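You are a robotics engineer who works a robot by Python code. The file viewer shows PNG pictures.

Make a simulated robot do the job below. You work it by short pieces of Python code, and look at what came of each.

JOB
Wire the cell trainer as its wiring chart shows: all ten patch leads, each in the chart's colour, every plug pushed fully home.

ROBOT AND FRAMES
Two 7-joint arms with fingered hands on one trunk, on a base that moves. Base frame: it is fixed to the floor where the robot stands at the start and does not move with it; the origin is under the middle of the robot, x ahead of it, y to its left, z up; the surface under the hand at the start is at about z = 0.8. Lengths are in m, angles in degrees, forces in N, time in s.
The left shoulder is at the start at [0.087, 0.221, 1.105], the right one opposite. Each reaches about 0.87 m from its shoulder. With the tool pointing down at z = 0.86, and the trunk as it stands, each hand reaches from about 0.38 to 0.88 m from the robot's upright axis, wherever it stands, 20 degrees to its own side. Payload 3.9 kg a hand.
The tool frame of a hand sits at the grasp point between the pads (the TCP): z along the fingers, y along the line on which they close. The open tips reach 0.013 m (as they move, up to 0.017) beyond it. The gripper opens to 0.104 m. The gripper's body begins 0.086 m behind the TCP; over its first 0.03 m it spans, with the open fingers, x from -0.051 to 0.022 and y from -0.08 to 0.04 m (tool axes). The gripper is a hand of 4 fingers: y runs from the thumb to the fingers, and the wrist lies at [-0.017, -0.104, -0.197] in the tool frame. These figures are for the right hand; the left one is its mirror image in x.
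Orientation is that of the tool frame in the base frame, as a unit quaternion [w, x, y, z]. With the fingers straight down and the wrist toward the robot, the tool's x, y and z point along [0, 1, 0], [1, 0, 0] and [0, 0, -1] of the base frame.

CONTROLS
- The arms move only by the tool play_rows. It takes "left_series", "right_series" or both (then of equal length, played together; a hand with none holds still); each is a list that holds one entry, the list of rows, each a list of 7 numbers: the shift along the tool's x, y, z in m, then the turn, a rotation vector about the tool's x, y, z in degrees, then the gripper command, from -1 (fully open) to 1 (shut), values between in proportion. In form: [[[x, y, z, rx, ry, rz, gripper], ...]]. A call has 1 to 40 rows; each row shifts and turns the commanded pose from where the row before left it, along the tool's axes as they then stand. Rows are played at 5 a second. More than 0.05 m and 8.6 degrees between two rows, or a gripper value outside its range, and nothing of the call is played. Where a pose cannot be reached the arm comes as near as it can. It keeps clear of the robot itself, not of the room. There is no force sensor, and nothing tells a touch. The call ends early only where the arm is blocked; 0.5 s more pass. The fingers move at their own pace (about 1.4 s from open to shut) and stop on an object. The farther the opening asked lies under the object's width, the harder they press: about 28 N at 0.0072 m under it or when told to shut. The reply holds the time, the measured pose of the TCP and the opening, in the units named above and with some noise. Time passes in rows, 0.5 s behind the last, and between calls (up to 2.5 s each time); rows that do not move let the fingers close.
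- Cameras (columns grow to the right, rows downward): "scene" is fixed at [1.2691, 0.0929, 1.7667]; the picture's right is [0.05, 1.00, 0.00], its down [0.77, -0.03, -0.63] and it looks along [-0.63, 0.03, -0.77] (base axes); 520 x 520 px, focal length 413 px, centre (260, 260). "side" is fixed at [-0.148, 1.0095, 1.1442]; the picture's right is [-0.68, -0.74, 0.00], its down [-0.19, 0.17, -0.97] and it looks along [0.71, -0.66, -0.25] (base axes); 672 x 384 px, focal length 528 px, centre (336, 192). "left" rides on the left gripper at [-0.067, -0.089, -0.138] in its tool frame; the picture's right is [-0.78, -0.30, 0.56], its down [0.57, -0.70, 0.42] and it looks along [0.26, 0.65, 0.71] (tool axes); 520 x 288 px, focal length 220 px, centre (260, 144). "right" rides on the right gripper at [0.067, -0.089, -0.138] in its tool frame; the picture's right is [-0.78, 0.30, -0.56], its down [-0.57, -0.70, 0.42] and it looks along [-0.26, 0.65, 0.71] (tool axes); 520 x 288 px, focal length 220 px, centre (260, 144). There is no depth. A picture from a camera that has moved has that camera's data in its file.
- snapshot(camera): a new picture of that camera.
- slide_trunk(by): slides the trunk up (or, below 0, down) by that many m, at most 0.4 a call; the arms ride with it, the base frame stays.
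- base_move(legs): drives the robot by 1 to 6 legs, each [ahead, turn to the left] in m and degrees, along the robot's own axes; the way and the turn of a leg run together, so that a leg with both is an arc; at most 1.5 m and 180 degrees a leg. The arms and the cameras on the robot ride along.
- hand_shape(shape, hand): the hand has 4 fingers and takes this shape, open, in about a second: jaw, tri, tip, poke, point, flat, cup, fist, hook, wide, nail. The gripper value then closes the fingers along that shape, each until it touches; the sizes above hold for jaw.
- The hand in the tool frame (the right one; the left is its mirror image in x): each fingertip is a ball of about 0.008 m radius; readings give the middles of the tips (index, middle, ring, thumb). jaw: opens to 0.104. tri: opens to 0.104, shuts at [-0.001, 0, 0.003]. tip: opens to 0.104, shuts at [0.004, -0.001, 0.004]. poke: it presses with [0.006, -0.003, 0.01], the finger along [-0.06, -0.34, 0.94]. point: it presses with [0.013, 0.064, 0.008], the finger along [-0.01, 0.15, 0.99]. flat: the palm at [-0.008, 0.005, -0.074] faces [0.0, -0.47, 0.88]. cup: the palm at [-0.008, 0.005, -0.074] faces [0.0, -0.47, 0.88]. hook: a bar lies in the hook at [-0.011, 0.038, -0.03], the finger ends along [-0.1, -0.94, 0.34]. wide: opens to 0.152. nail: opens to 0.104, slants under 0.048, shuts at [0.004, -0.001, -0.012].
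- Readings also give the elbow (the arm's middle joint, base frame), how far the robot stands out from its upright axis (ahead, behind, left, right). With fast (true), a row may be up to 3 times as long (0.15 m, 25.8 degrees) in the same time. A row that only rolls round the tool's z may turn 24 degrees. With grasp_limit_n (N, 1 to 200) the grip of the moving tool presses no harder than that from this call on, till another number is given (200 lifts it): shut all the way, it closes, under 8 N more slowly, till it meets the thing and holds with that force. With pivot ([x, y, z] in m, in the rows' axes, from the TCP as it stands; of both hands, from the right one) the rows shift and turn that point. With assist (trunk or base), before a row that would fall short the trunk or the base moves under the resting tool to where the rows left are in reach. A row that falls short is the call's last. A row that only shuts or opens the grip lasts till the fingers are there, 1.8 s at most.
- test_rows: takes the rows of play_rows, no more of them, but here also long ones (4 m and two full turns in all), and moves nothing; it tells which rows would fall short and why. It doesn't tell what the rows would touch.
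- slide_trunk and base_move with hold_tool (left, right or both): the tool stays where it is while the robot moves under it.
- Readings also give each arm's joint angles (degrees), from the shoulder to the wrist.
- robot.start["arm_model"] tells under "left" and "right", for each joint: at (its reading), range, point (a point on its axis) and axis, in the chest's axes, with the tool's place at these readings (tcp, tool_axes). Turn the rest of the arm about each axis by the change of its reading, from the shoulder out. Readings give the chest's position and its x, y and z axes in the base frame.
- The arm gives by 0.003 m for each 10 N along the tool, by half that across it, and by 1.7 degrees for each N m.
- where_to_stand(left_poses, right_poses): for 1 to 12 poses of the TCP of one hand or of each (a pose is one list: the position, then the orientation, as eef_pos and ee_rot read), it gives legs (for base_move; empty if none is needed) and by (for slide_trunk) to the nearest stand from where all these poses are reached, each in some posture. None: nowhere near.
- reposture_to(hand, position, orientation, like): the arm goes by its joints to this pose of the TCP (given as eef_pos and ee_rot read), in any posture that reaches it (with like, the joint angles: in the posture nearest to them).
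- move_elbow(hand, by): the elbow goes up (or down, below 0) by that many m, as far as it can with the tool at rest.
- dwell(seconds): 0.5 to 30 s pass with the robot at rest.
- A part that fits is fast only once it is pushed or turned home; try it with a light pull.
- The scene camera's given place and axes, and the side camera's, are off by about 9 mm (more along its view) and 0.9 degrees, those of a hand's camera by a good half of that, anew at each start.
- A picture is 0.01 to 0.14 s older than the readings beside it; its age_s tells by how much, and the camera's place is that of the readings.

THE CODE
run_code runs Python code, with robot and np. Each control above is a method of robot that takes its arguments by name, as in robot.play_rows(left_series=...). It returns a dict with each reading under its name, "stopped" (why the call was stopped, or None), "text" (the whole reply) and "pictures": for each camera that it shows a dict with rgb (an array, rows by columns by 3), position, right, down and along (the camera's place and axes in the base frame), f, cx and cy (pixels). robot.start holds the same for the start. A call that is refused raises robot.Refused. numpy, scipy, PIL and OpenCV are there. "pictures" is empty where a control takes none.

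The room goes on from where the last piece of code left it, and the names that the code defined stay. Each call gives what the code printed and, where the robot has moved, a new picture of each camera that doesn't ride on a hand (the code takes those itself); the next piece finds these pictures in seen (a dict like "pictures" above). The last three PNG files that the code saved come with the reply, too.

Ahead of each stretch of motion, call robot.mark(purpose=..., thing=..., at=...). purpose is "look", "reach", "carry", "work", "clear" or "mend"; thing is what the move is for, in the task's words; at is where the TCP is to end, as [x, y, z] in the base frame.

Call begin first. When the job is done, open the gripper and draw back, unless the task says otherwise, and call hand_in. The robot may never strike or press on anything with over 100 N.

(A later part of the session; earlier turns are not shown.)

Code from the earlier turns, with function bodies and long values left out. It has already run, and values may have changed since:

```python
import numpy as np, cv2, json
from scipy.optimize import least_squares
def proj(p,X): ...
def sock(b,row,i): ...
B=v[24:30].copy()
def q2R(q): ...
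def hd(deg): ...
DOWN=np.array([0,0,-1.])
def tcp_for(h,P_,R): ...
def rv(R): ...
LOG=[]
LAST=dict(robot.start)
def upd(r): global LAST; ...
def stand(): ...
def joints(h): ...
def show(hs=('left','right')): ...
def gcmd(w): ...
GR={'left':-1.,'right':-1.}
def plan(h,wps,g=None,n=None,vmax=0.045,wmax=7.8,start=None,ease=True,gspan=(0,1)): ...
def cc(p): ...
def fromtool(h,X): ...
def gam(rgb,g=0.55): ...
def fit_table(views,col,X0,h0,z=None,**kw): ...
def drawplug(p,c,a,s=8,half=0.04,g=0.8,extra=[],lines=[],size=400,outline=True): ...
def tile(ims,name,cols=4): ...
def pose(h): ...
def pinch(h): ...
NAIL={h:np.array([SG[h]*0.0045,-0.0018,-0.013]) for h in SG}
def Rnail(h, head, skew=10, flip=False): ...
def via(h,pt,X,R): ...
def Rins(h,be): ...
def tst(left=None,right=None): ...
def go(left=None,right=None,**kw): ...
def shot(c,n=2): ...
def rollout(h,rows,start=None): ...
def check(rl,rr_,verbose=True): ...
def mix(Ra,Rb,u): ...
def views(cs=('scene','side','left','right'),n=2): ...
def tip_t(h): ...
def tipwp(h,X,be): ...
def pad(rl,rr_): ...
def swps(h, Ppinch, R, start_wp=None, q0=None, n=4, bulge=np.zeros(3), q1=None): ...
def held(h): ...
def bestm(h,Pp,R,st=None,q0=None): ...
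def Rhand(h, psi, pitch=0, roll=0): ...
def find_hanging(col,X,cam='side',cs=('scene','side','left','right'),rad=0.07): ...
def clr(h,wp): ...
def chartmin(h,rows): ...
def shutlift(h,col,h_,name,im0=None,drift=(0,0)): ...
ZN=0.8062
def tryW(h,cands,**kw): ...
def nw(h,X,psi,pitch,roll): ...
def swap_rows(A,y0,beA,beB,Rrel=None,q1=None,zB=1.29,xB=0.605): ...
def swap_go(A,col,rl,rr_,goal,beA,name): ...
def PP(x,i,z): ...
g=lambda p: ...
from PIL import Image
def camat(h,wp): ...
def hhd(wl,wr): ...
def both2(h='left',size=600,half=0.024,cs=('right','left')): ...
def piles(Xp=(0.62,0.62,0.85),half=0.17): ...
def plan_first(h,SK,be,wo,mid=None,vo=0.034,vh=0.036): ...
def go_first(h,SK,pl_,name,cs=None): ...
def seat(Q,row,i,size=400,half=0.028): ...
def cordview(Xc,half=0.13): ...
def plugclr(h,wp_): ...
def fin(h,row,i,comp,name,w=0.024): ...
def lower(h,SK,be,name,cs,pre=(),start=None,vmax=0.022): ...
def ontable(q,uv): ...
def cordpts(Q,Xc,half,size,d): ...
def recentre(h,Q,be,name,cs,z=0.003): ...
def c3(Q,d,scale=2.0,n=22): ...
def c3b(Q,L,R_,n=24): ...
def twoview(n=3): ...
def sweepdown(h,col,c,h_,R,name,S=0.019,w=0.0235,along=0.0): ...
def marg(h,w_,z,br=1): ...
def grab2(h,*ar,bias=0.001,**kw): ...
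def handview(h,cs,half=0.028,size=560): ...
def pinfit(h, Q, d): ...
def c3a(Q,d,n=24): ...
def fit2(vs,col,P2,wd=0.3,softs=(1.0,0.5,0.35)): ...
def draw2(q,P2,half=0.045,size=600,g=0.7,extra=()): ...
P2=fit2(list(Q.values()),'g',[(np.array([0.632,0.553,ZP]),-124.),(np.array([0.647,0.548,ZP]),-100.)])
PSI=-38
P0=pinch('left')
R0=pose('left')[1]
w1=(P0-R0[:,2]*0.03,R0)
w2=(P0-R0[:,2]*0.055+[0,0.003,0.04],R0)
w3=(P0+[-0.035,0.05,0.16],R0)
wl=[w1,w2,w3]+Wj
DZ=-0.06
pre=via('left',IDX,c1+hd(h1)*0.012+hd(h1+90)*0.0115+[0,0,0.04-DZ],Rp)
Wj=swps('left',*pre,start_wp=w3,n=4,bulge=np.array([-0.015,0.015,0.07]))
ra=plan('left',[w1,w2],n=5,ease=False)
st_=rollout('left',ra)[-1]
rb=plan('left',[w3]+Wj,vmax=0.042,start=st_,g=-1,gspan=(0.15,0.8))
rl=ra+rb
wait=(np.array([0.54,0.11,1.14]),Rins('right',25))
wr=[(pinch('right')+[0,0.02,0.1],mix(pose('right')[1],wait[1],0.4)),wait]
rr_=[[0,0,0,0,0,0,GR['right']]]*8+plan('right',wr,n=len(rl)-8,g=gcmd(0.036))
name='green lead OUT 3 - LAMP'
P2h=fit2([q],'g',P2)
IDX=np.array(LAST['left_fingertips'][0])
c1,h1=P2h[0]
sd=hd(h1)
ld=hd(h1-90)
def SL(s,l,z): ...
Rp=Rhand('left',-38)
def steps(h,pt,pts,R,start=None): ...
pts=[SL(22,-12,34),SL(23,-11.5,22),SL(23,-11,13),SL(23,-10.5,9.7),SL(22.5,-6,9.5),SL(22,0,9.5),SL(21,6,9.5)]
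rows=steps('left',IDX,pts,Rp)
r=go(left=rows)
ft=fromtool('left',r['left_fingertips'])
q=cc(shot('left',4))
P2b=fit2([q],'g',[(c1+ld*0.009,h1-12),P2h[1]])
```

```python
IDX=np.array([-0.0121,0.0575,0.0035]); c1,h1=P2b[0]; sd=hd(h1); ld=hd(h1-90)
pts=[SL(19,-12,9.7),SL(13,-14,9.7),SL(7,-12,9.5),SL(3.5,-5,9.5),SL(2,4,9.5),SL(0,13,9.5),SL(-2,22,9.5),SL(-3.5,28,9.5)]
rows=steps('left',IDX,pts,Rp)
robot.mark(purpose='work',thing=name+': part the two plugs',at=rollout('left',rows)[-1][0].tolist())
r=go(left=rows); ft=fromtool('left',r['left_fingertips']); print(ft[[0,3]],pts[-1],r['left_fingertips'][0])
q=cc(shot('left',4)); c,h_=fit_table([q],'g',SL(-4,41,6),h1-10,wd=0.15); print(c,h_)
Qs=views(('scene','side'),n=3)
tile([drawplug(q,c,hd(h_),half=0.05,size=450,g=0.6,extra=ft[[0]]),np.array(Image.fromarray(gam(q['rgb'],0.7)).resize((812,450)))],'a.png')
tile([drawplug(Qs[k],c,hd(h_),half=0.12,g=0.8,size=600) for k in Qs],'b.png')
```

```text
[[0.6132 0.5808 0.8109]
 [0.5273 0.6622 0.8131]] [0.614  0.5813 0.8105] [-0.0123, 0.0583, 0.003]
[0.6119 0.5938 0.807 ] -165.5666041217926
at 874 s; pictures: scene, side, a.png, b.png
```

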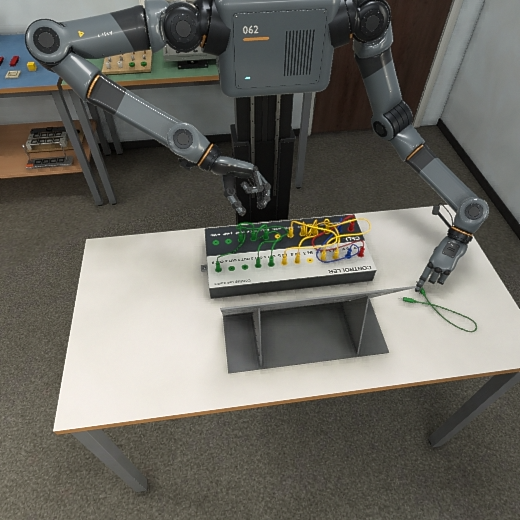

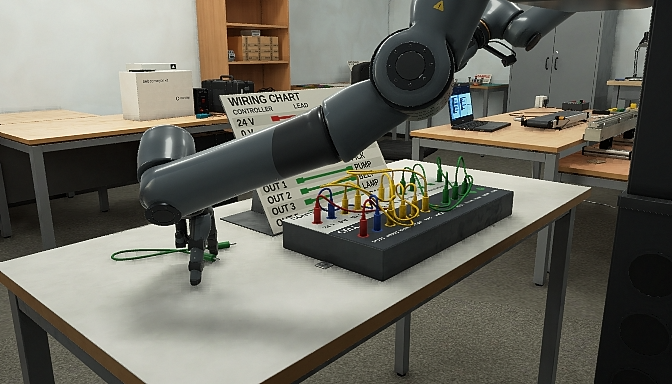

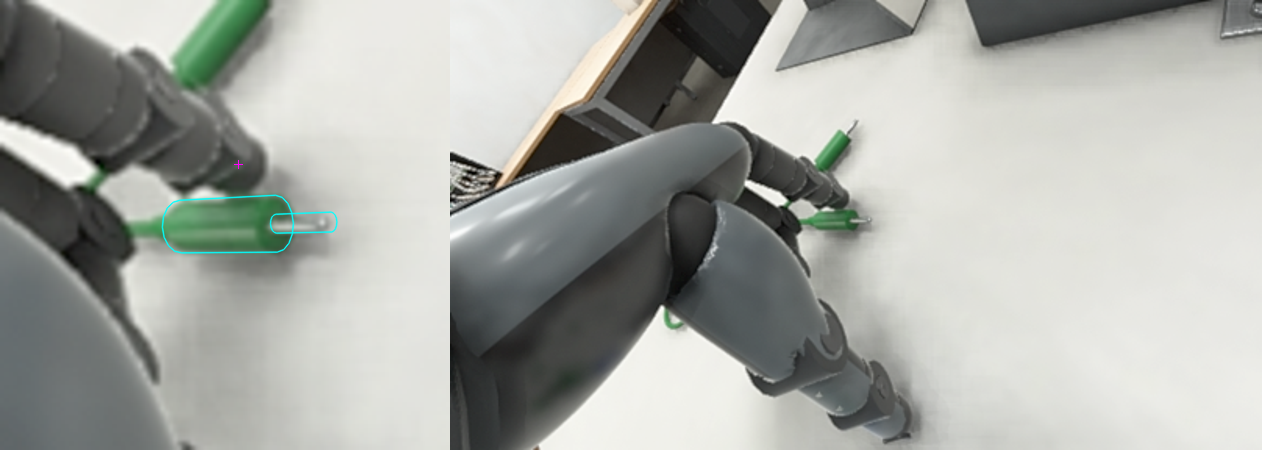

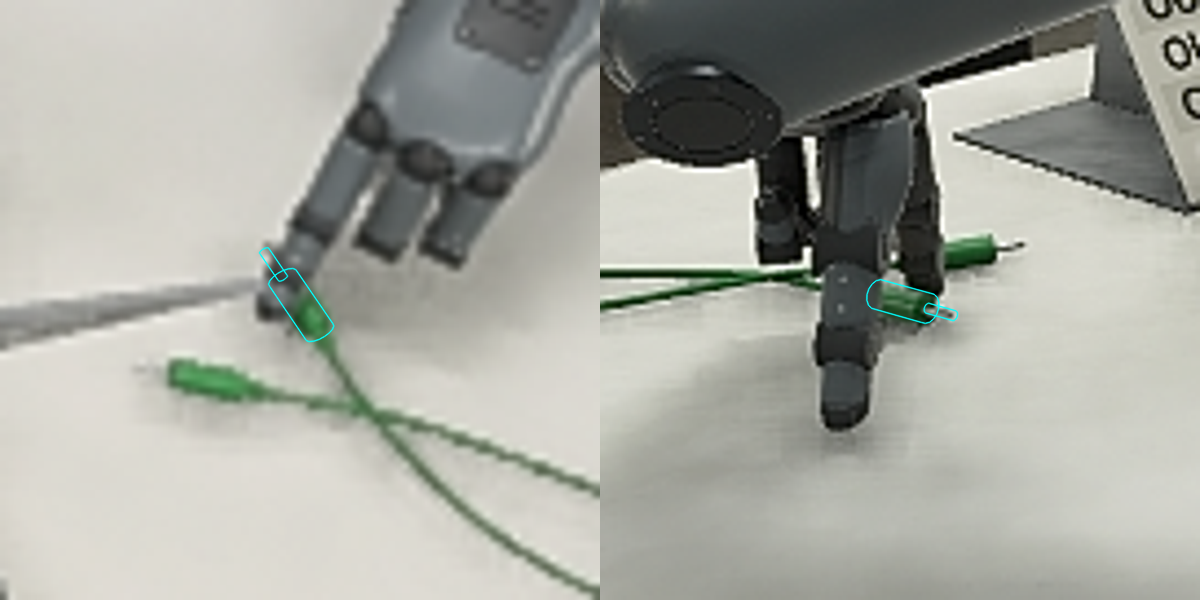

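```python
h='left'; Rn=Rnail(h,h_,skew=12); print('psi',np.degrees(np.arctan2(Rn[1,1],Rn[0,1])))
G=c.copy(); G[2]=ZN
P0=pinch(h); R0=pose(h)[1]; goal=via(h,NAIL[h],G+[0,0,0.026],Rn)
W=[(P0+(goal[0]-P0)*0.15+[0,0,0.008],mix(R0,Rn,0.1)),(P0+(goal[0]-P0)*0.55+[0,0,0.012],mix(R0,Rn,0.55)),goal]
rows=plan(h,W,n=8,g=gcmd(0.028),gspan=(0.1,0.75)); print(tst(rows,None), chartmin(h,rows), bestm(h,*via(h,NAIL[h],G,Rn)))
full=rows+plan(h,[via(h,NAIL[h],G,Rn)],start=rollout(h,rows)[-1],n=3); print(tst(full,None))
for p_,R_ in rollout(h,rows): print(p_.round(3),end=' ')
```

```text
psi -63.56660412179261
ok 0.082 ([27, 20, 48, 27, -150, 76, 57], 12)
ok
[0.58  0.622 0.822] [0.587 0.617 0.826] [0.592 0.613 0.828] [0.597 0.609 0.829] [0.603 0.604 0.828] [0.61  0.599 0.824] [0.614 0.596 0.821] [0.617 0.594 0.819]
at 877 s; pictures: scene, side
```

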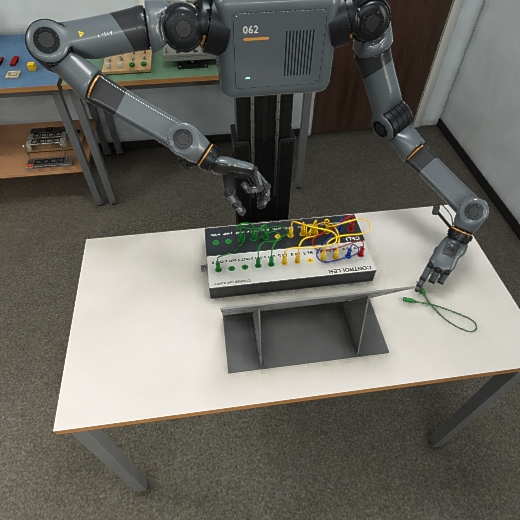

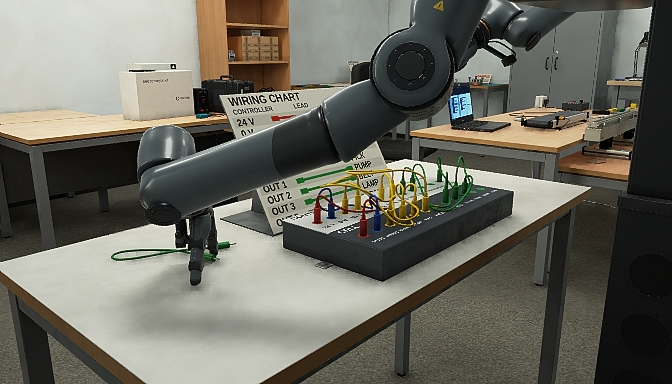

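```python
robot.mark(purpose='reach',thing=name,at=(G-Rn@NAIL[h]).tolist())
r=go(left=rows); print(joints('left').round())
upd(robot.slide_trunk(by=-0.045,hold_tool='left')); show(); print(LAST['left_fingertips'])
q=cc(shot(h,3)); c,h_=fit_table([q],'g',c,h_); print(c,h_, fromtool(h,NAIL[h]))
tile([drawplug(q,c,hd(h_),half=0.05,size=450,g=0.6),np.array(Image.fromarray(gam(q['rgb'],0.7)).resize((812,450)))],'a.png')
```

```text
[  20.   26.   20.   34. -123.   76.   66.]
t 880.6 stand [0.1471 0.1711 5.5778 1.3385]
left pinch [0.6202 0.5928 0.8156] a [-0.664 -0.336 -0.668] n [ 0.599  0.294 -0.744] w 0.028 q [  16.   26.   21.   48. -124.   82.   74.]
right pinch [0.5401 0.1089 1.0349] a [ 0.003  0.    -1.   ] n [0.903 0.429 0.003] w 0.035 q [ 16.  91. -66. 144.   5.  -5. -18.]
[[-0.0091, 0.0212, -0.012], [0.0111, -0.0042, -0.0459], [0.0298, -0.0064, -0.0543], [0.0006, -0.0223, -0.0128]]
[0.6138 0.5885 0.807 ] -160.68055546348793 [0.6132 0.5925 0.8326]
at 881 s; pictures: scene, side, a.png
```

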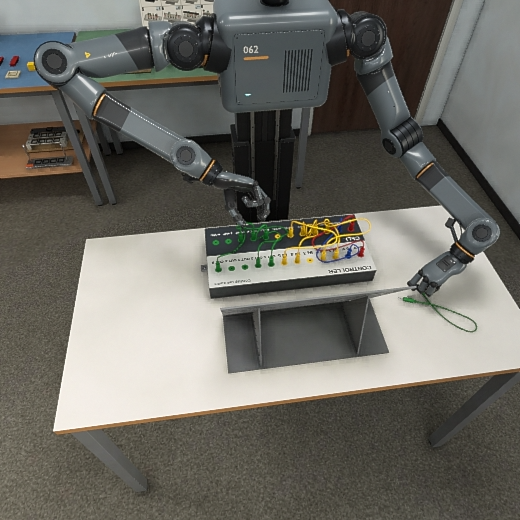

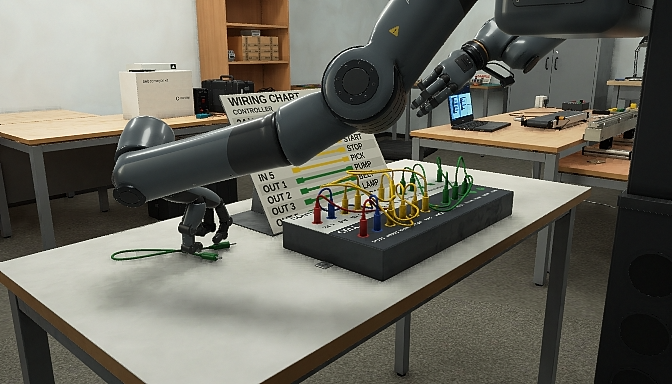

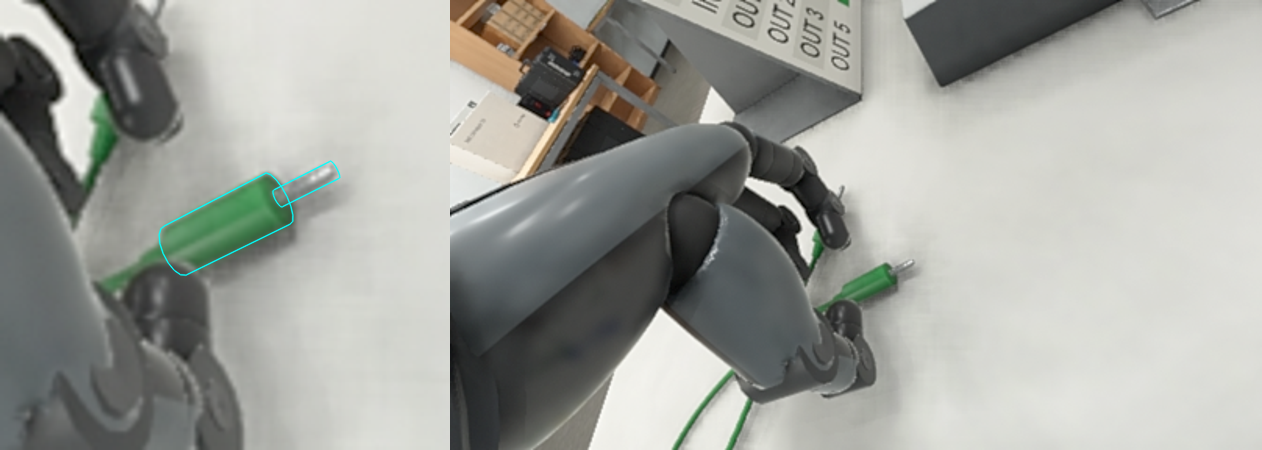

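```python
Rn=Rnail(h,-164.5,skew=12)
c2,h2,e,im0=sweepdown(h,'g',c,h_,Rn,name,S=-0.011); print(joints(h).round())
```

```text
w 0.0245 [[-0.0097, 0.0185, -0.0115], [-0.001, -0.0199, -0.0138]] tip z [0.8069 0.8093] nail z 0.8085 err tool [-0.4  7.2  0.3] head -160.7 give [0.04 0.2  0.04]
[  17.   26.   21.   42. -124.   79.   70.]
at 883 s; pictures: scene, side, a.png
```

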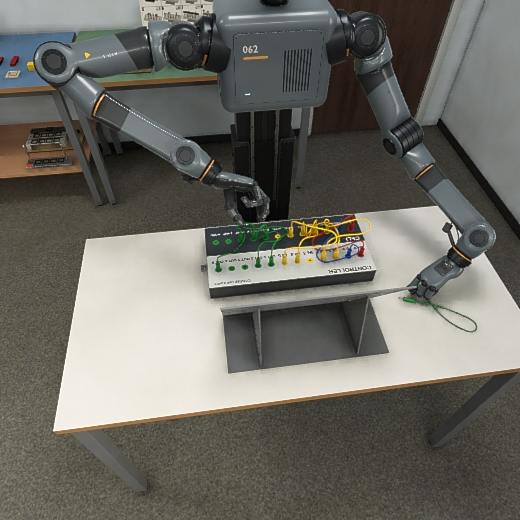

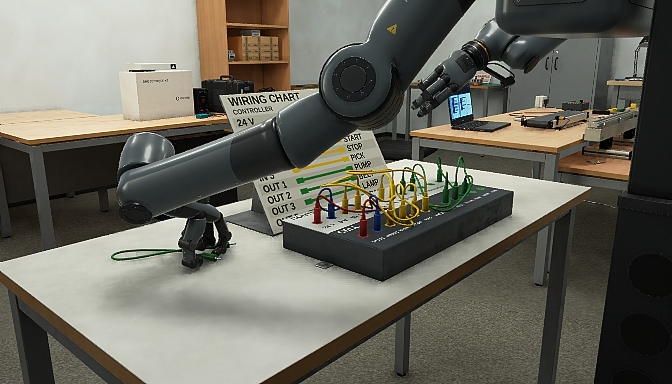

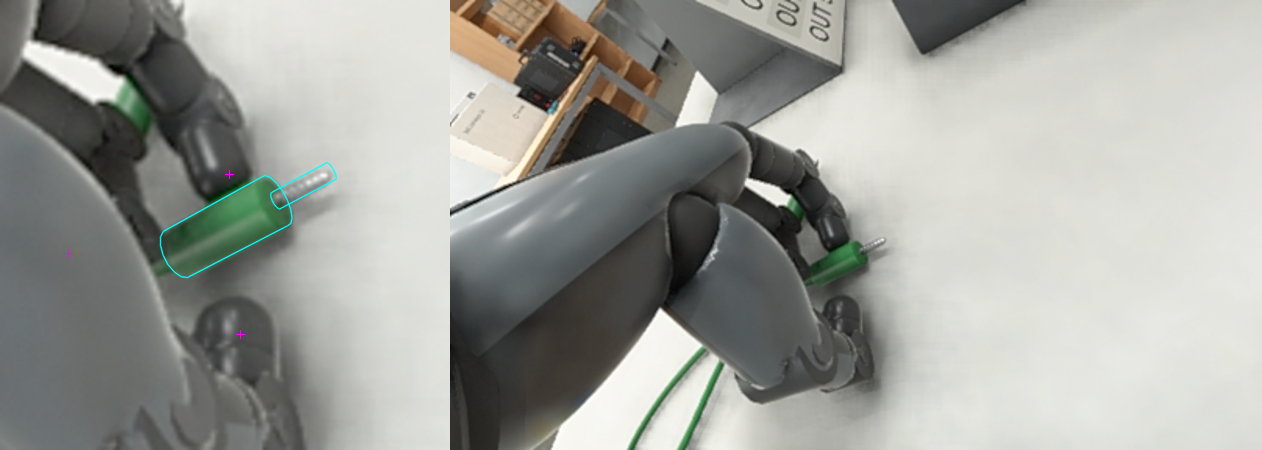

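```python
ok=shutlift(h,'g',h2,name,im0); print(ok); show(('left',))
```

```text
left w 0.0102 tips apart 0.0263
[[-0.0085, 0.0084, -0.0119], [-0.001, -0.0167, -0.0137]] z [0.8069 0.8088]
plug in tool [ -3.1  -2.3 -11.9] [-0.93 -0.34 -0.12]
left w 0.0072 tips apart 0.0243
left w 0.0072 tips apart 0.0243
True
t 885.5 stand [0.1467 0.1715 5.5778 1.3394]
left pinch [0.6152 0.6004 0.8144] a [-0.659 -0.338 -0.671] n [ 0.595  0.312 -0.741] w 0.0072 q [  15.   26.   20.   49. -123.   82.   75.]
at 886 s; pictures: scene, side, a.png
```

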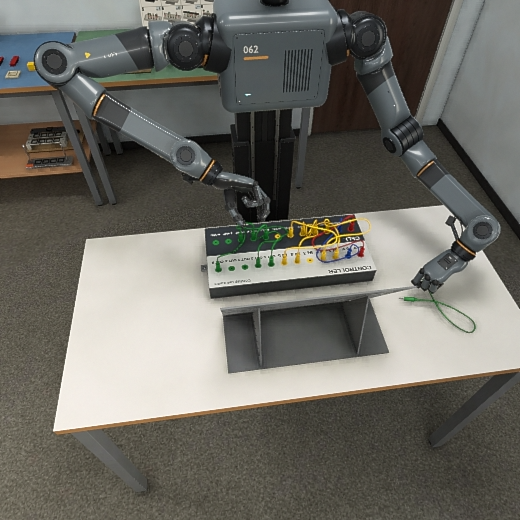

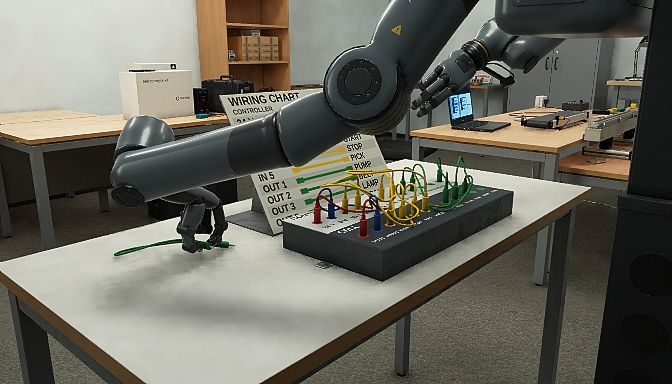

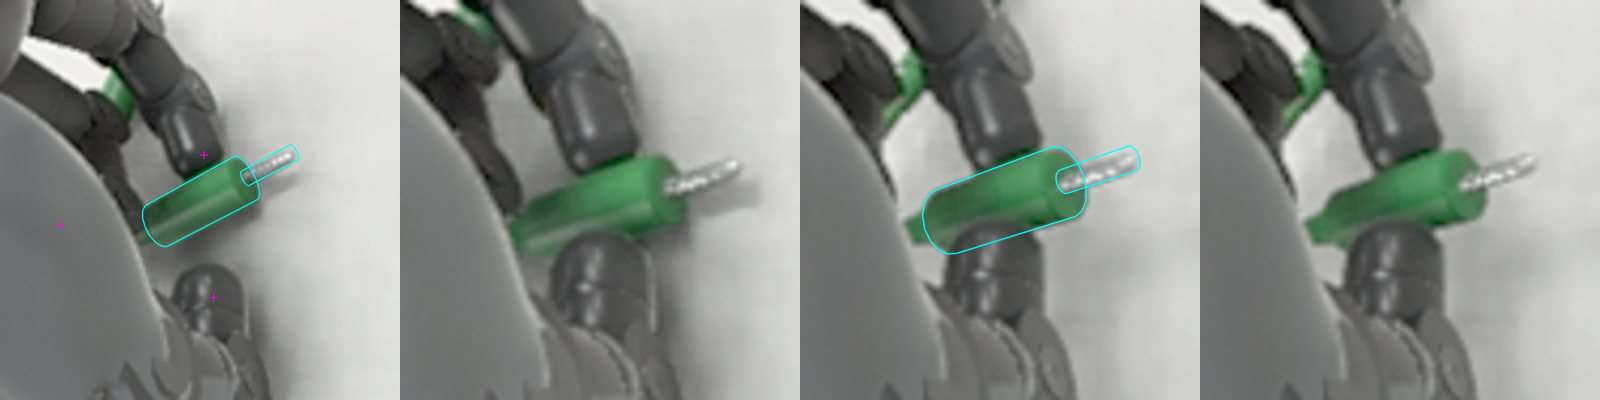

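```python
def angs(h,R):
    so=least_squares(lambda x:rv(Rhand(h,*x).T@R),[-30,5,-50]); return so.x.round(1)
for i,L_ in enumerate(LOG):
    if 'nail' in str(L_.get('left_shape')) and L_['left_eef_pos'][2]>1.15 and L_['left_width']<0.02 and L_['clock']>500: print(i,L_['clock'],np.round(L_['left_eef_pos'],3),angs('left',q2R(L_['left_ee_rot'])),np.round(L_['left_joint angles']),round(L_['chest position'][2],3))
def liftW(ps):
    return [nw(h,[0.610,0.60,0.885],ps[0],0,-15),nw(h,[0.602,0.60,0.97],ps[1],3,-38),nw(h,[0.59,0.595,1.09],ps[2],7,-55),nw(h,[0.575,0.575,1.20],ps[3],10,-62)]
for ps in [(-58,-52,-46,-40),(-56,-46,-36,-28),(-54,-40,-26,-15)]:
    W=liftW(ps); rows=plan(h,W,vmax=0.035,wmax=6.5); print(ps,len(rows),tst(rows,None),[bestm(h,*w_) for w_ in W])
```

```text
202 555.3 [0.622 0.551 1.263] [-15.1   9.8 -62.2] [ 31.  92. -63.  84.   6.  65. 125.] 1.444
203 561.2 [0.645 0.235 1.449] [-42.   10.  -62.1] [ 70.  68. -66.  93. -16.  56. 163.] 1.44
204 564.7 [0.644 0.234 1.45 ] [-42.   10.2 -61.9] [ 70.  68. -66.  93. -16.  56. 163.] 1.44
205 567.1 [0.644 0.234 1.45 ] [-42.   10.2 -61.9] [ 70.  68. -66.  93. -16.  56. 163.] 1.44
231 629.2 [0.533 0.559 1.27 ] [ -5.   10.  -61.9] [-33.  76.  11.  98. -20.  59. 141.] 1.442
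232 637.5 [0.643 0.193 1.45 ] [-45.   10.2 -62.1] [ 68.  58. -60.  89. -24.  56. 168.] 1.445
233 640.1 [0.644 0.193 1.45 ] [-45.   10.2 -62.1] [ 68.  59. -60.  90. -24.  56. 168.] 1.444
234 642.9 [0.643 0.193 1.45 ] [-45.   10.2 -62.1] [ 68.  59. -60.  90. -24.  56. 168.] 1.444
284 780.3 [0.54  0.547 1.15 ] [-29.8   5.3 -58. ] [  0.  79. -17.  82. -29.  81. 140.] 1.344
285 783.2 [0.54  0.547 1.25 ] [-29.9   5.3 -57.8] [  0.  79. -16.  82. -29.  81. 140.] 1.441
286 791.5 [0.645 0.176 1.448] [-46.1   9.8 -62. ] [ 70.  56. -63.  88. -24.  56. 168.] 1.445
287 794.8 [0.645 0.176 1.449] [-46.2   9.7 -62. ] [ 71.  56. -62.  88. -24.  56. 168.] 1.445
288 797.3 [0.645 0.176 1.449] [-46.2   9.7 -62. ] [ 71.  56. -62.  88. -24.  56. 168.] 1.445
(-58, -52, -46, -40) 15 ok [([22, 34, 12, 42, -115, 91, 89], 24), ([33, 44, -8, 27, -90, 104, 103], 11), ([33, 60, -36, 40, -46, 107, 123], 8), ([25, 74, -32, 64, -27, 99, 138], 16)]
(-56, -46, -36, -28) 15 ok [([21, 34, 12, 43, -114, 90, 91], 25), ([29, 49, -20, 34, -73, 96, 109], 19), ([25, 66, -36, 52, -36, 94, 127], 21), ([9, 71, -12, 72, -32, 89, 146], 26)]
(-54, -40, -26, -15) 16 ok [([20, 32, 16, 45, -118, 90, 92], 25), ([24, 52, -20, 41, -68, 90, 114], 25), ([12, 58, -8, 59, -53, 91, 139], 24), ([-6, 76, -4, 84, -26, 72, 147], 25)]
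at 886 s; pictures: scene, side
```

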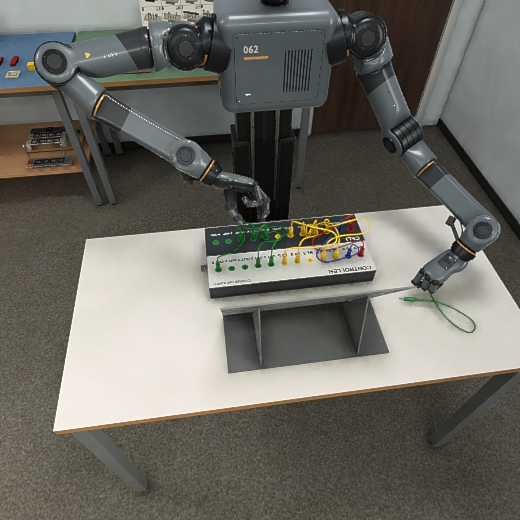

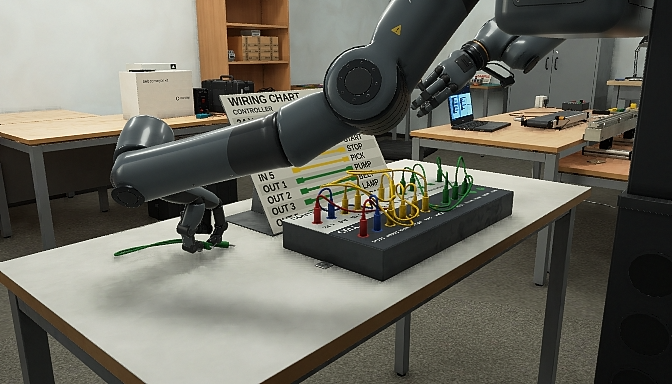

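```python
W=[nw(h,[0.608,0.60,0.885],-55,0,-15),nw(h,[0.598,0.598,0.97],-43,3,-38),nw(h,[0.58,0.59,1.08],-33,7,-54),nw(h,[0.565,0.57,1.17],-27,9,-60)]
rows=plan(h,W,vmax=0.032,wmax=6); hh,env,dd=check(rows,[]); print(tst(rows,None),chartmin(h,rows))
robot.mark(purpose='carry',thing=name,at=(tcp_for(h,*W[-1])+[0,0,0.10]).tolist())
r=go(left=rows); ok=held(h)
if ok: upd(robot.slide_trunk(by=float(1.442-stand()[3]))); held(h)
show()
```

```text
rows 16 hand-hand min 0.391 env min 0.009 tcp dist 0.472..0.541 end 0.472
ok 0.092
left w 0.0078 tips apart 0.0245
left w 0.0078 tips apart 0.0245
t 891.2 stand [0.1468 0.1717 5.5778 1.4394]
left pinch [0.5657 0.557  1.2605] a [-0.477 -0.824  0.307] n [-0.015 -0.342 -0.94 ] w 0.0078 q [  9.  49.  13.  72. -62. 100. 156.]
right pinch [0.5399 0.1091 1.1365] a [ 0.003 -0.002 -1.   ] n [0.904 0.427 0.002] w 0.035 q [ 16.  91. -66. 144.   5.  -5. -18.]
at 892 s; pictures: scene, side
```

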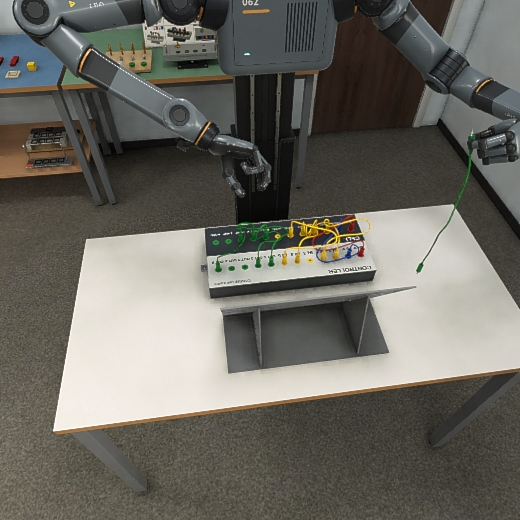

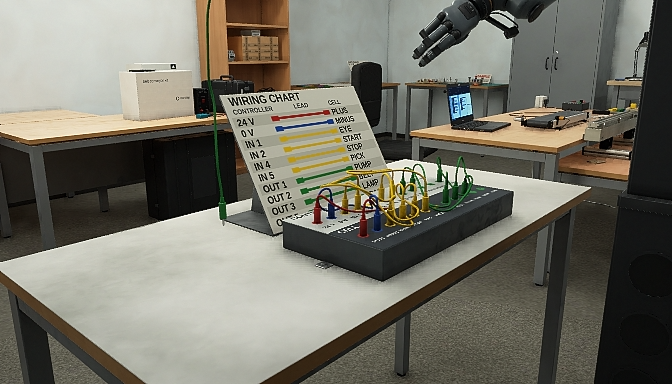

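```python
XH=np.array([0.65,0.18,1.46])
cands=[[nw(h,[0.58,0.51,1.36],ps[0],10,-62),nw(h,[0.62,0.37,1.435],ps[1],10,-62),nw(h,XH,-46,10,-62)] for ps in ((-26,-34),(-20,-30),(-32,-40))]
W,rows=tryW(h,cands,vmax=0.022,wmax=5); check(rows,[]); print(len(rows))
robot.mark(purpose='carry',thing=name,at=tcp_for(h,*W[-1]).tolist())
r=go(left=rows); held(h); show()
Q,c,a,ims=find_hanging('g',XH+[0.02,0,-0.385],cs=('scene','side','right')); tile(ims,'a.png')
```

```text
rows 23 hand-hand min 0.243 env min 0.255 tcp dist 0.337..0.470 end 0.337
23
left w 0.0066 tips apart 0.0248
t 898.5 stand [0.1461 0.1711 5.5721 1.4393]
left pinch [0.6462 0.1686 1.4499] a [-0.714 -0.614  0.336] n [-0.128 -0.357 -0.925] w 0.0066 q [ 68.  53. -56.  86. -30.  57. 172.]
right pinch [0.5398 0.109  1.1366] a [ 0.003 -0.002 -1.   ] n [0.904 0.428 0.002] w 0.035 q [ 16.  92. -66. 144.   5.  -5. -18.]
settled after 7
score 2.58 [0.6761 0.1707 1.0752] [ 0.0287  0.011  -0.9995]
at 901 s; pictures: scene, side, a.png
```

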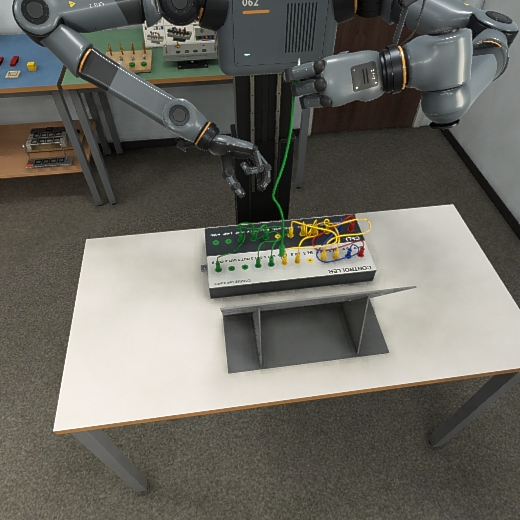

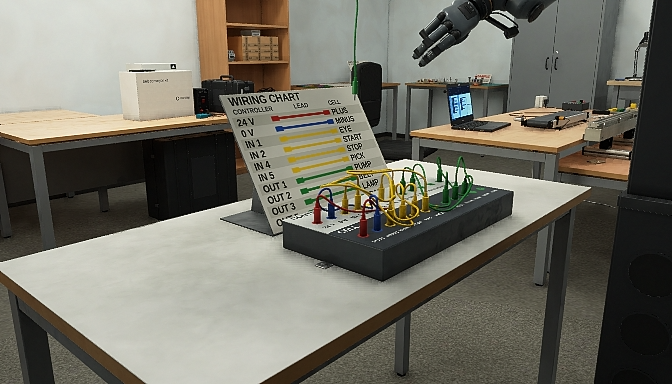

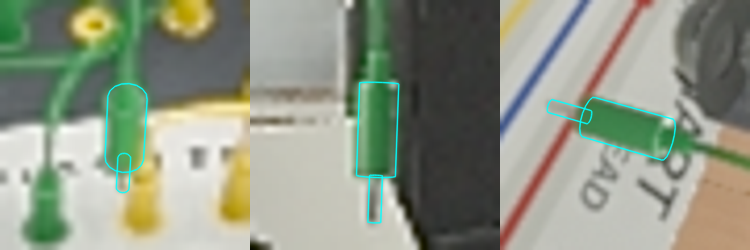

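```python
Q,ok=grab2('right','g',c,a,35,Q,back=0.003,name='hanging plug of the '+name,cs=('scene','side','right')); print(ok); show()
```

```text
w 0.035 err tool [0.2 4.  0.7] n 0.4 a [ 0.012  0.053 -0.999]
0.0059 [[0.0077, 0.01, 0.0044], [-0.0112, 0.0104, 0.0042], [0.0005, -0.0126, 0.0022]]
right c [-0.2  0.2  5.4] alpha 54.1 ay 0.5 grip above base 15.7 tip [16.   0.5 27.9] a_w [ 0.195  0.14  -0.971]
True
t 905.7 stand [0.1462 0.1712 5.5778 1.4393]
left pinch [0.6462 0.1685 1.4497] a [-0.714 -0.614  0.336] n [-0.128 -0.357 -0.925] w 0.0064 q [ 68.  53. -56.  87. -30.  57. 172.]
right pinch [0.6756 0.1753 1.0769] a [ 0.028  0.013 -1.   ] n [0.82  0.572 0.031] w 0.0059 q [  60.   66. -100.  109.   15.   10.  -17.]
at 906 s; pictures: scene, side, a.png
```

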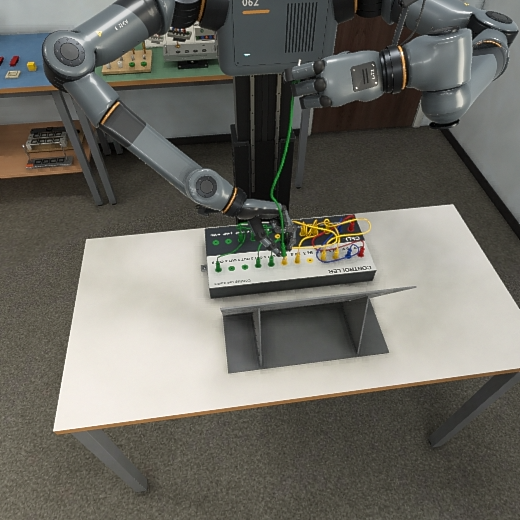

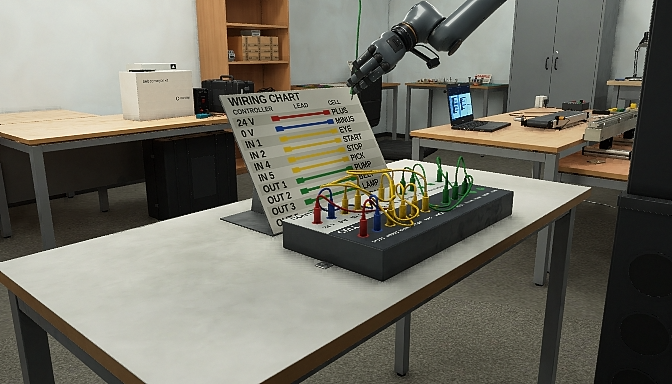

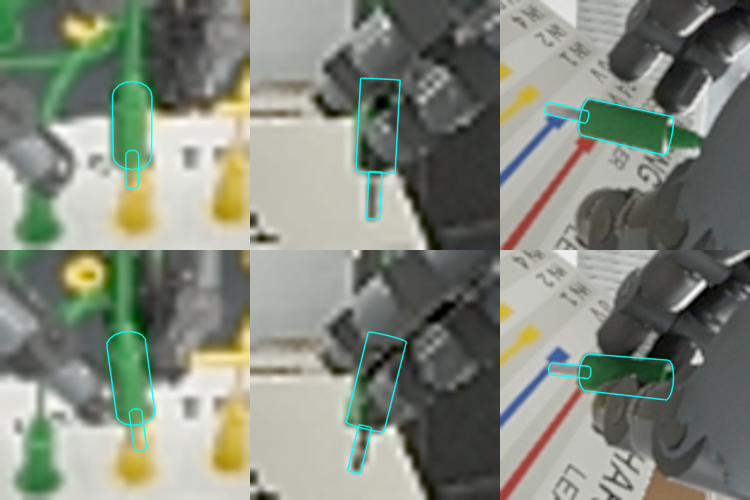

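```python
rl,rr_,goal,ok=swap_rows('left',0.16,-15,32,xB=0.615); print(ok)
if ok:
    Q,c,a=swap_go('left','g',rl,rr_,goal,-15,name)
```

```text
left goal q [ 34.  44. -68.  88. -76.  15.  60.] via [[0.68, 0.17, 1.31], [0.7, 0.18, 1.19], [0.69, 0.19, 1.09]] clear [0.27 0.15 0.09]
rows 19 hand-hand min 0.080 env min 0.073 tcp dist 0.185..0.360 end 0.285
ok
True
left w 0.0064 tips apart 0.0247
t 910.2 stand [0.1472 0.1709 5.5778 1.4407]
left pinch [0.6705 0.1967 1.0125] a [-0.    -0.003 -1.   ] n [ 0.964 -0.267  0.   ] w 0.0064 q [ 30.  42. -62.  87. -81.  19.  61.]
right pinch [0.6159 0.1581 1.29  ] a [ 0.004  0.003 -1.   ] n [0.848 0.531 0.005] w 0.0059 q [ 109.   91. -128.  135.   -6.   13.   26.]
rows 7 hand-hand min 0.141 env min 0.073 tcp dist 0.286..0.304 end 0.304
settled after 4
score 1.64 [0.6235 0.1911 0.9959] [ 0.0717 -0.0016 -0.9974]
at 918 s; pictures: scene, side, a.png
```

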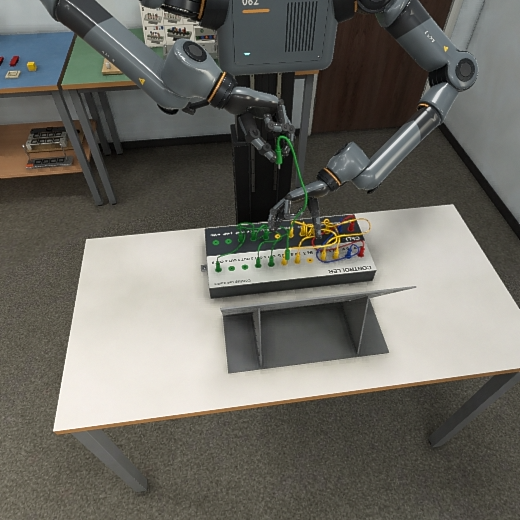

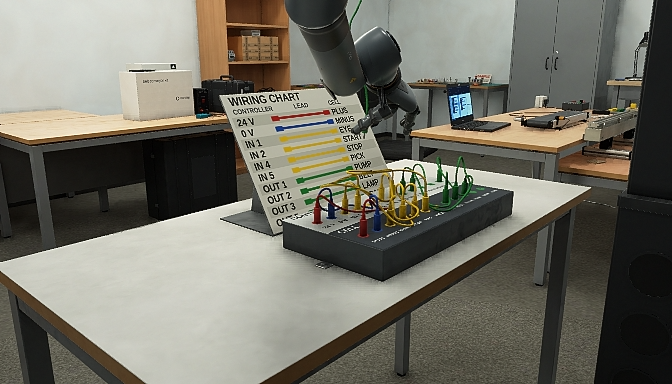

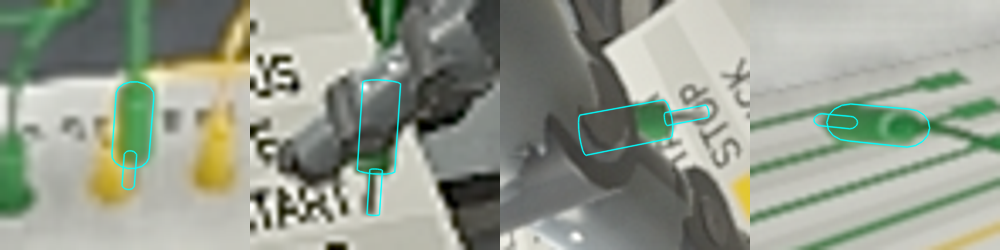

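```python
Q,ok=grab2('left','g',c,a,-8,Q,back=0.0025,name='hanging plug of the '+name); print(ok); show()
```

```text
w 0.0352 err tool [0.9 1.  1.1] n 1.5 a [ 0.134 -0.011 -0.991]
0.0025 [[-0.0075, 0.0106, 0.0034], [0.0109, 0.0069, 0.0043], [-0.0003, -0.0125, 0.0028]]
left c [-0.6  0.3  4.4] alpha 50.1 ay 0.1 grip above base 15.5 tip [-18.4   0.4  25.7] a_w [ 0.212 -0.02  -0.977]
True
t 922.7 stand [0.147  0.171  5.5778 1.4411]
left pinch [0.6245 0.193  0.9981] a [ 0.073  0.001 -0.997] n [ 0.988 -0.137  0.072] w 0.0025 q [  18.   41.  -55.   97. -121.   16.   92.]
right pinch [0.6156 0.1584 1.2901] a [ 0.004  0.003 -1.   ] n [0.847 0.531 0.005] w 0.0061 q [ 109.   91. -128.  135.   -6.   13.   26.]
at 923 s; pictures: scene, side, a.png
```

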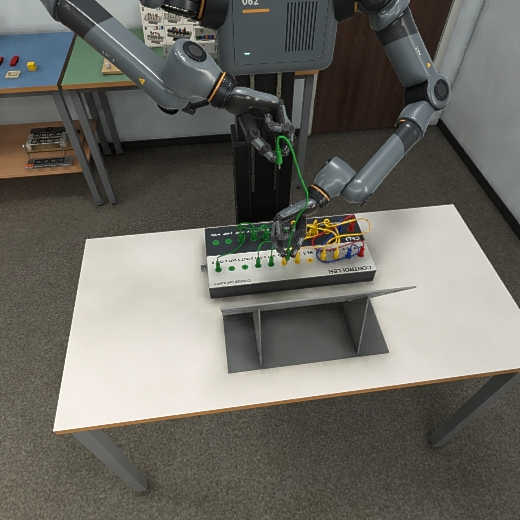

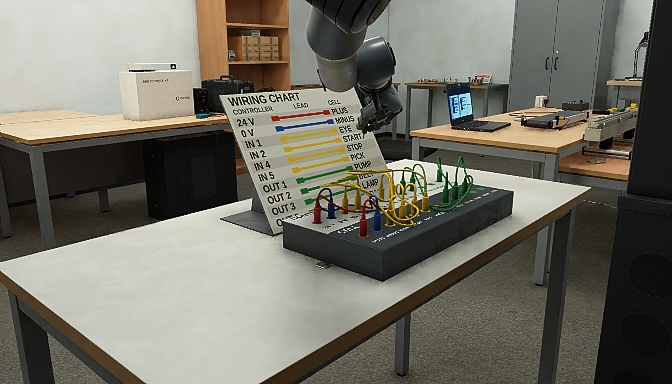

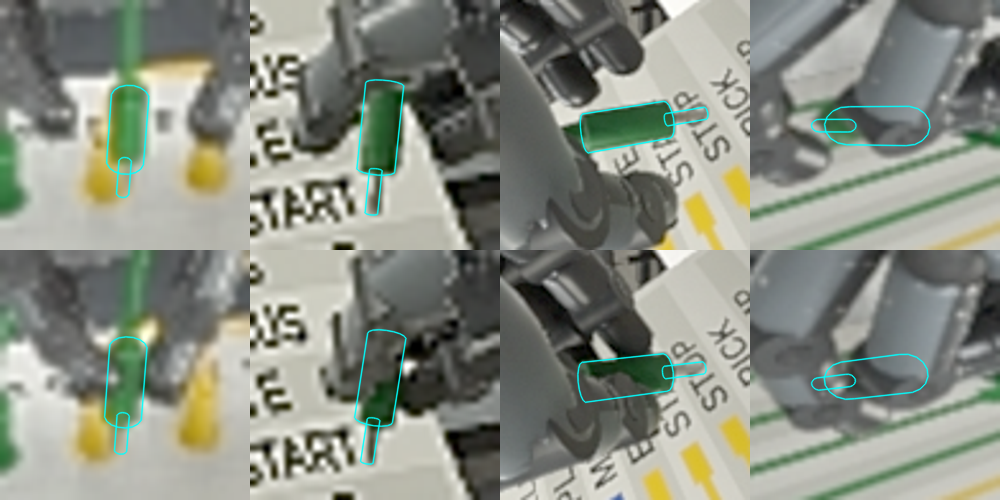

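```python
SK=sock(B,0,9); BE=15
Qs=views(('scene','side'),n=6)
tile([drawplug(Qs[k],PP(50,9,20),DOWN,half=0.12,g=0.7,size=760,outline=False,extra=[SK,sock(B,1,10)]) for k in Qs],'a.png')
wL=tipwp('left',SK+[0,0,-0.014],BE)
for be in (5,10,15,20,25):
    w_=tipwp('left',SK+[0,0,-0.014],be); print(be,plugclr('left',w_),marg('left',w_,1.44,1),marg('left',w_,1.44,-1))
for X in ([0.56,-0.06,1.02],[0.58,-0.08,1.0],[0.55,-0.09,1.0],[0.60,-0.06,1.0],[0.58,-0.06,0.98]):
    for be in (35,50):
        w_=(np.array(X),Rins('right',be)); cm=camat('right',w_); print(X,be,round(hhd(wL,w_),3),proj(cm,SK).round(),np.linalg.norm(cm['position']-SK).round(3),clr('right',w_),bestm('right',*w_))
```

```text
5 [(-0.001, 3, (0, 8)), (0.008, 1, (0, 11)), (0.021, 3, (0, 7))] (17, [-16, -6, -30, 76, -146, 23, 67]) (42, [30, 20, -96, 77, -39, -30, 39])
10 [(0.002, 3, (0, 8)), (0.005, 1, (0, 11)), (0.025, 3, (0, 7))] (8, [-23, -15, -24, 76, -147, 21, 58]) (41, [29, 18, -96, 77, -39, -35, 40])
15 [(0.003, 1, (0, 11)), (0.005, 3, (0, 8)), (0.028, 3, (0, 7))] (1, [27, 17, -78, 86, 162, 40, -170]) (39, [28, 16, -96, 76, -38, -40, 42])
20 [(0.001, 1, (0, 11)), (0.008, 3, (0, 8)), (0.026, 4, (1, 9))] (5, [2, 8, -54, 86, 159, 32, 161]) (37, [27, 14, -96, 75, -37, -45, 44])
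25 [(-0.001, 1, (0, 11)), (0.011, 3, (0, 8)), (0.024, 4, (1, 9))] (11, [-5, 2, -48, 85, 152, 32, 158]) (35, [26, 12, -96, 73, -36, -49, 45])
[0.56, -0.06, 1.02] 35 0.063 [193. 128.] 0.375 (np.float64(0.204), 0) ([54, 93, -120, 112, 20, 37, -43], 27)
[0.56, -0.06, 1.02] 50 0.07 [192. 151.] 0.382 (np.float64(0.204), 0) ([57, 88, -120, 101, 3, 49, -34], 27)
[0.58, -0.08, 1.0] 35 0.063 [210. 116.] 0.379 (np.float64(0.189), 0) ([53, 89, -120, 104, 21, 41, -43], 27)
[0.58, -0.08, 1.0] 50 0.071 [210. 141.] 0.389 (np.float64(0.189), 0) ([56, 83, -120, 92, 6, 54, -35], 27)
[0.55, -0.09, 1.0] 35 0.068 [213. 133.] 0.392 (np.float64(0.216), 0) ([50, 92, -120, 107, 20, 42, -46], 27)
[0.55, -0.09, 1.0] 50 0.077 [210. 159.] 0.398 (np.float64(0.216), 0) ([53, 87, -120, 96, 4, 53, -38], 27)
[0.6, -0.06, 1.0] 35 0.056 [204. 104.] 0.36 (np.float64(0.164), 0) ([56, 85, -120, 103, 23, 39, -41], 27)
[0.6, -0.06, 1.0] 50 0.062 [206. 128.] 0.372 (np.float64(0.164), 0) ([58, 80, -120, 91, 7, 52, -33], 27)
[0.58, -0.06, 0.98] 35 0.036 [215. 118.] 0.352 (np.float64(0.17), 0) ([52, 84, -120, 103, 26, 39, -47], 27)
[0.58, -0.06, 0.98] 50 0.044 [215. 142.] 0.361 (np.float64(0.17), 0) ([54, 79, -120, 92, 8, 51, -37], 27)
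at 923 s; pictures: a.png
```

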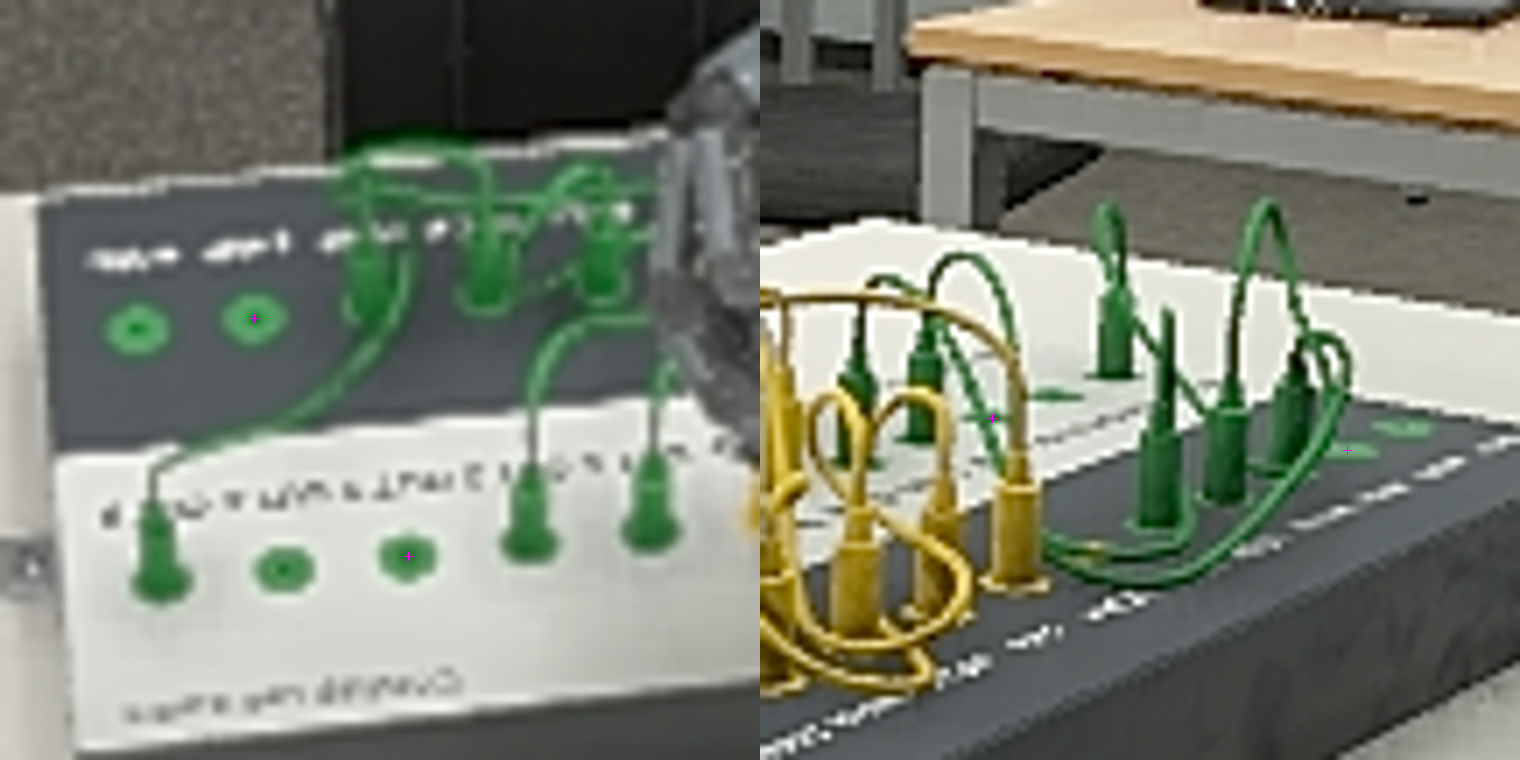

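```python
BE=9
wo=[(np.array([0.61,0.06,1.20]),Rins('right',35)),(np.array([0.595,-0.03,1.09]),Rins('right',37)),(np.array([0.575,-0.07,1.015]),Rins('right',38))]
pl_=plan_first('left',SK,BE,wo,mid=[[0.60,0.155,0.968],[0.565,0.10,0.945]],vo=0.034,vh=0.03)
print(pl_[3]); print([ (p_+R_@tip_t('left')).round(3).tolist() for p_,R_ in rollout('left',pl_[0])])
```

```text
rows 15 hand-hand min 0.029 env min 0.016 tcp dist 0.176..0.285 end 0.204
[0.29 0.27 0.26 0.24 0.23 0.21 0.2  0.19 0.18 0.18 0.18 0.18 0.19 0.2  0.2 ] [('left hand would fall short', "row 9, 10 (row 9: the arm would meet the robot's body; short by 0.004 m and 0.0 degrees; another posture of the arm reaches the last pose; with assist the robot looks for a place from which the rows are in reach)")]
True
[[0.628, 0.193, 0.969], [0.625, 0.189, 0.968], [0.62, 0.183, 0.968], [0.615, 0.176, 0.968], [0.608, 0.167, 0.968], [0.601, 0.157, 0.968], [0.592, 0.141, 0.965], [0.582, 0.124, 0.959], [0.572, 0.108, 0.951], [0.56, 0.096, 0.939], [0.55, 0.089, 0.923], [0.546, 0.086, 0.902], [0.545, 0.086, 0.882], [0.545, 0.086, 0.867], [0.545, 0.086, 0.86]]
at 923 s; pictures: scene, side
```

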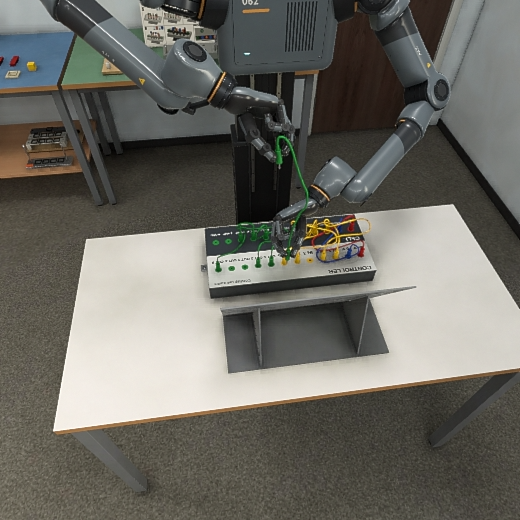

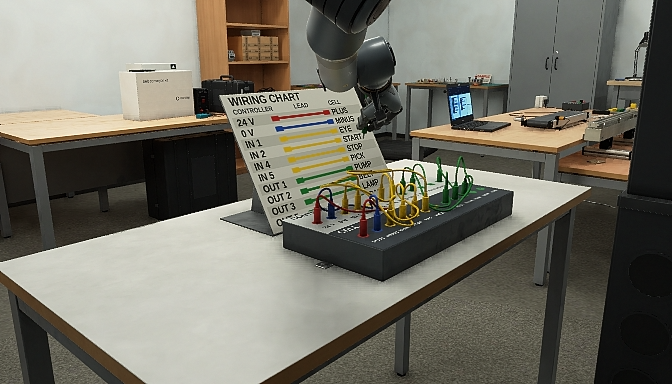

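```python
wo=[(np.array([0.615,0.05,1.22]),Rins('right',35)),(np.array([0.60,-0.05,1.11]),Rins('right',38)),(np.array([0.58,-0.08,1.02]),Rins('right',40))]
ro=plan('right',wo,vmax=0.036); res={}
for b1,b2,be in [(-5,0,3),(-5,0,6),(0,5,9),(12,16,16),(20,20,20),(20,20,12),(15,15,9),(-5,-2,0)]:
    wh=[tipwp('left',[0.60,0.155,0.968],b1),tipwp('left',[0.565,0.10,0.945],b2),tipwp('left',SK+[0.003,0.002,0.055],be),tipwp('left',SK+[0,0,0.025],be),tipwp('left',SK+[0,0,0.005],be)]
    rh=plan('left',wh,n=len(ro)+3); ext=rh+[[float(v) for v in np.r_[wh[-1][1].T@[0,0,-0.012],0,0,0,1.0]]]*2
    rl,rr_=pad(ext,ro); hh,env,dd=check(rl,rr_,False); print((b1,b2,be),round(hh,3),round(max(dd),3),str(tst(rl,rr_))[:150]); res[(b1,b2,be)]=(rh,wh)
```

```text
(-5, 0, 3) 0.053 0.288 ok
(-5, 0, 6) 0.051 0.288 ok
(0, 5, 9) 0.047 0.288 ok
(12, 16, 16) 0.038 0.288 [('left hand would fall short', 'row 8, 9, 10 (row 8: joint 5 at its end (1 is at the shoulder); short by 0.019 m and 1.0 degrees; another posture of 
(20, 20, 20) 0.035 0.288 [('left hand would fall short', "row 7, 8, 9, 10, 11 (row 7: the arm would meet the robot's body; short by 0.007 m and 3.0 degrees; another posture of
(20, 20, 12) 0.037 0.288 [('left hand would fall short', "row 7, 8, 9, 10 (row 7: the arm would meet the robot's body; short by 0.007 m and 3.0 degrees; another posture of the
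(15, 15, 9) 0.041 0.288 [('left hand would fall short', 'row 7, 8, 9, 10 (row 7: joint 5 at its end (1 is at the shoulder); short by 0.005 m and 1.0 degrees; another posture 
(-5, -2, 0) 0.056 0.288 ok
at 923 s; pictures: scene, side
```

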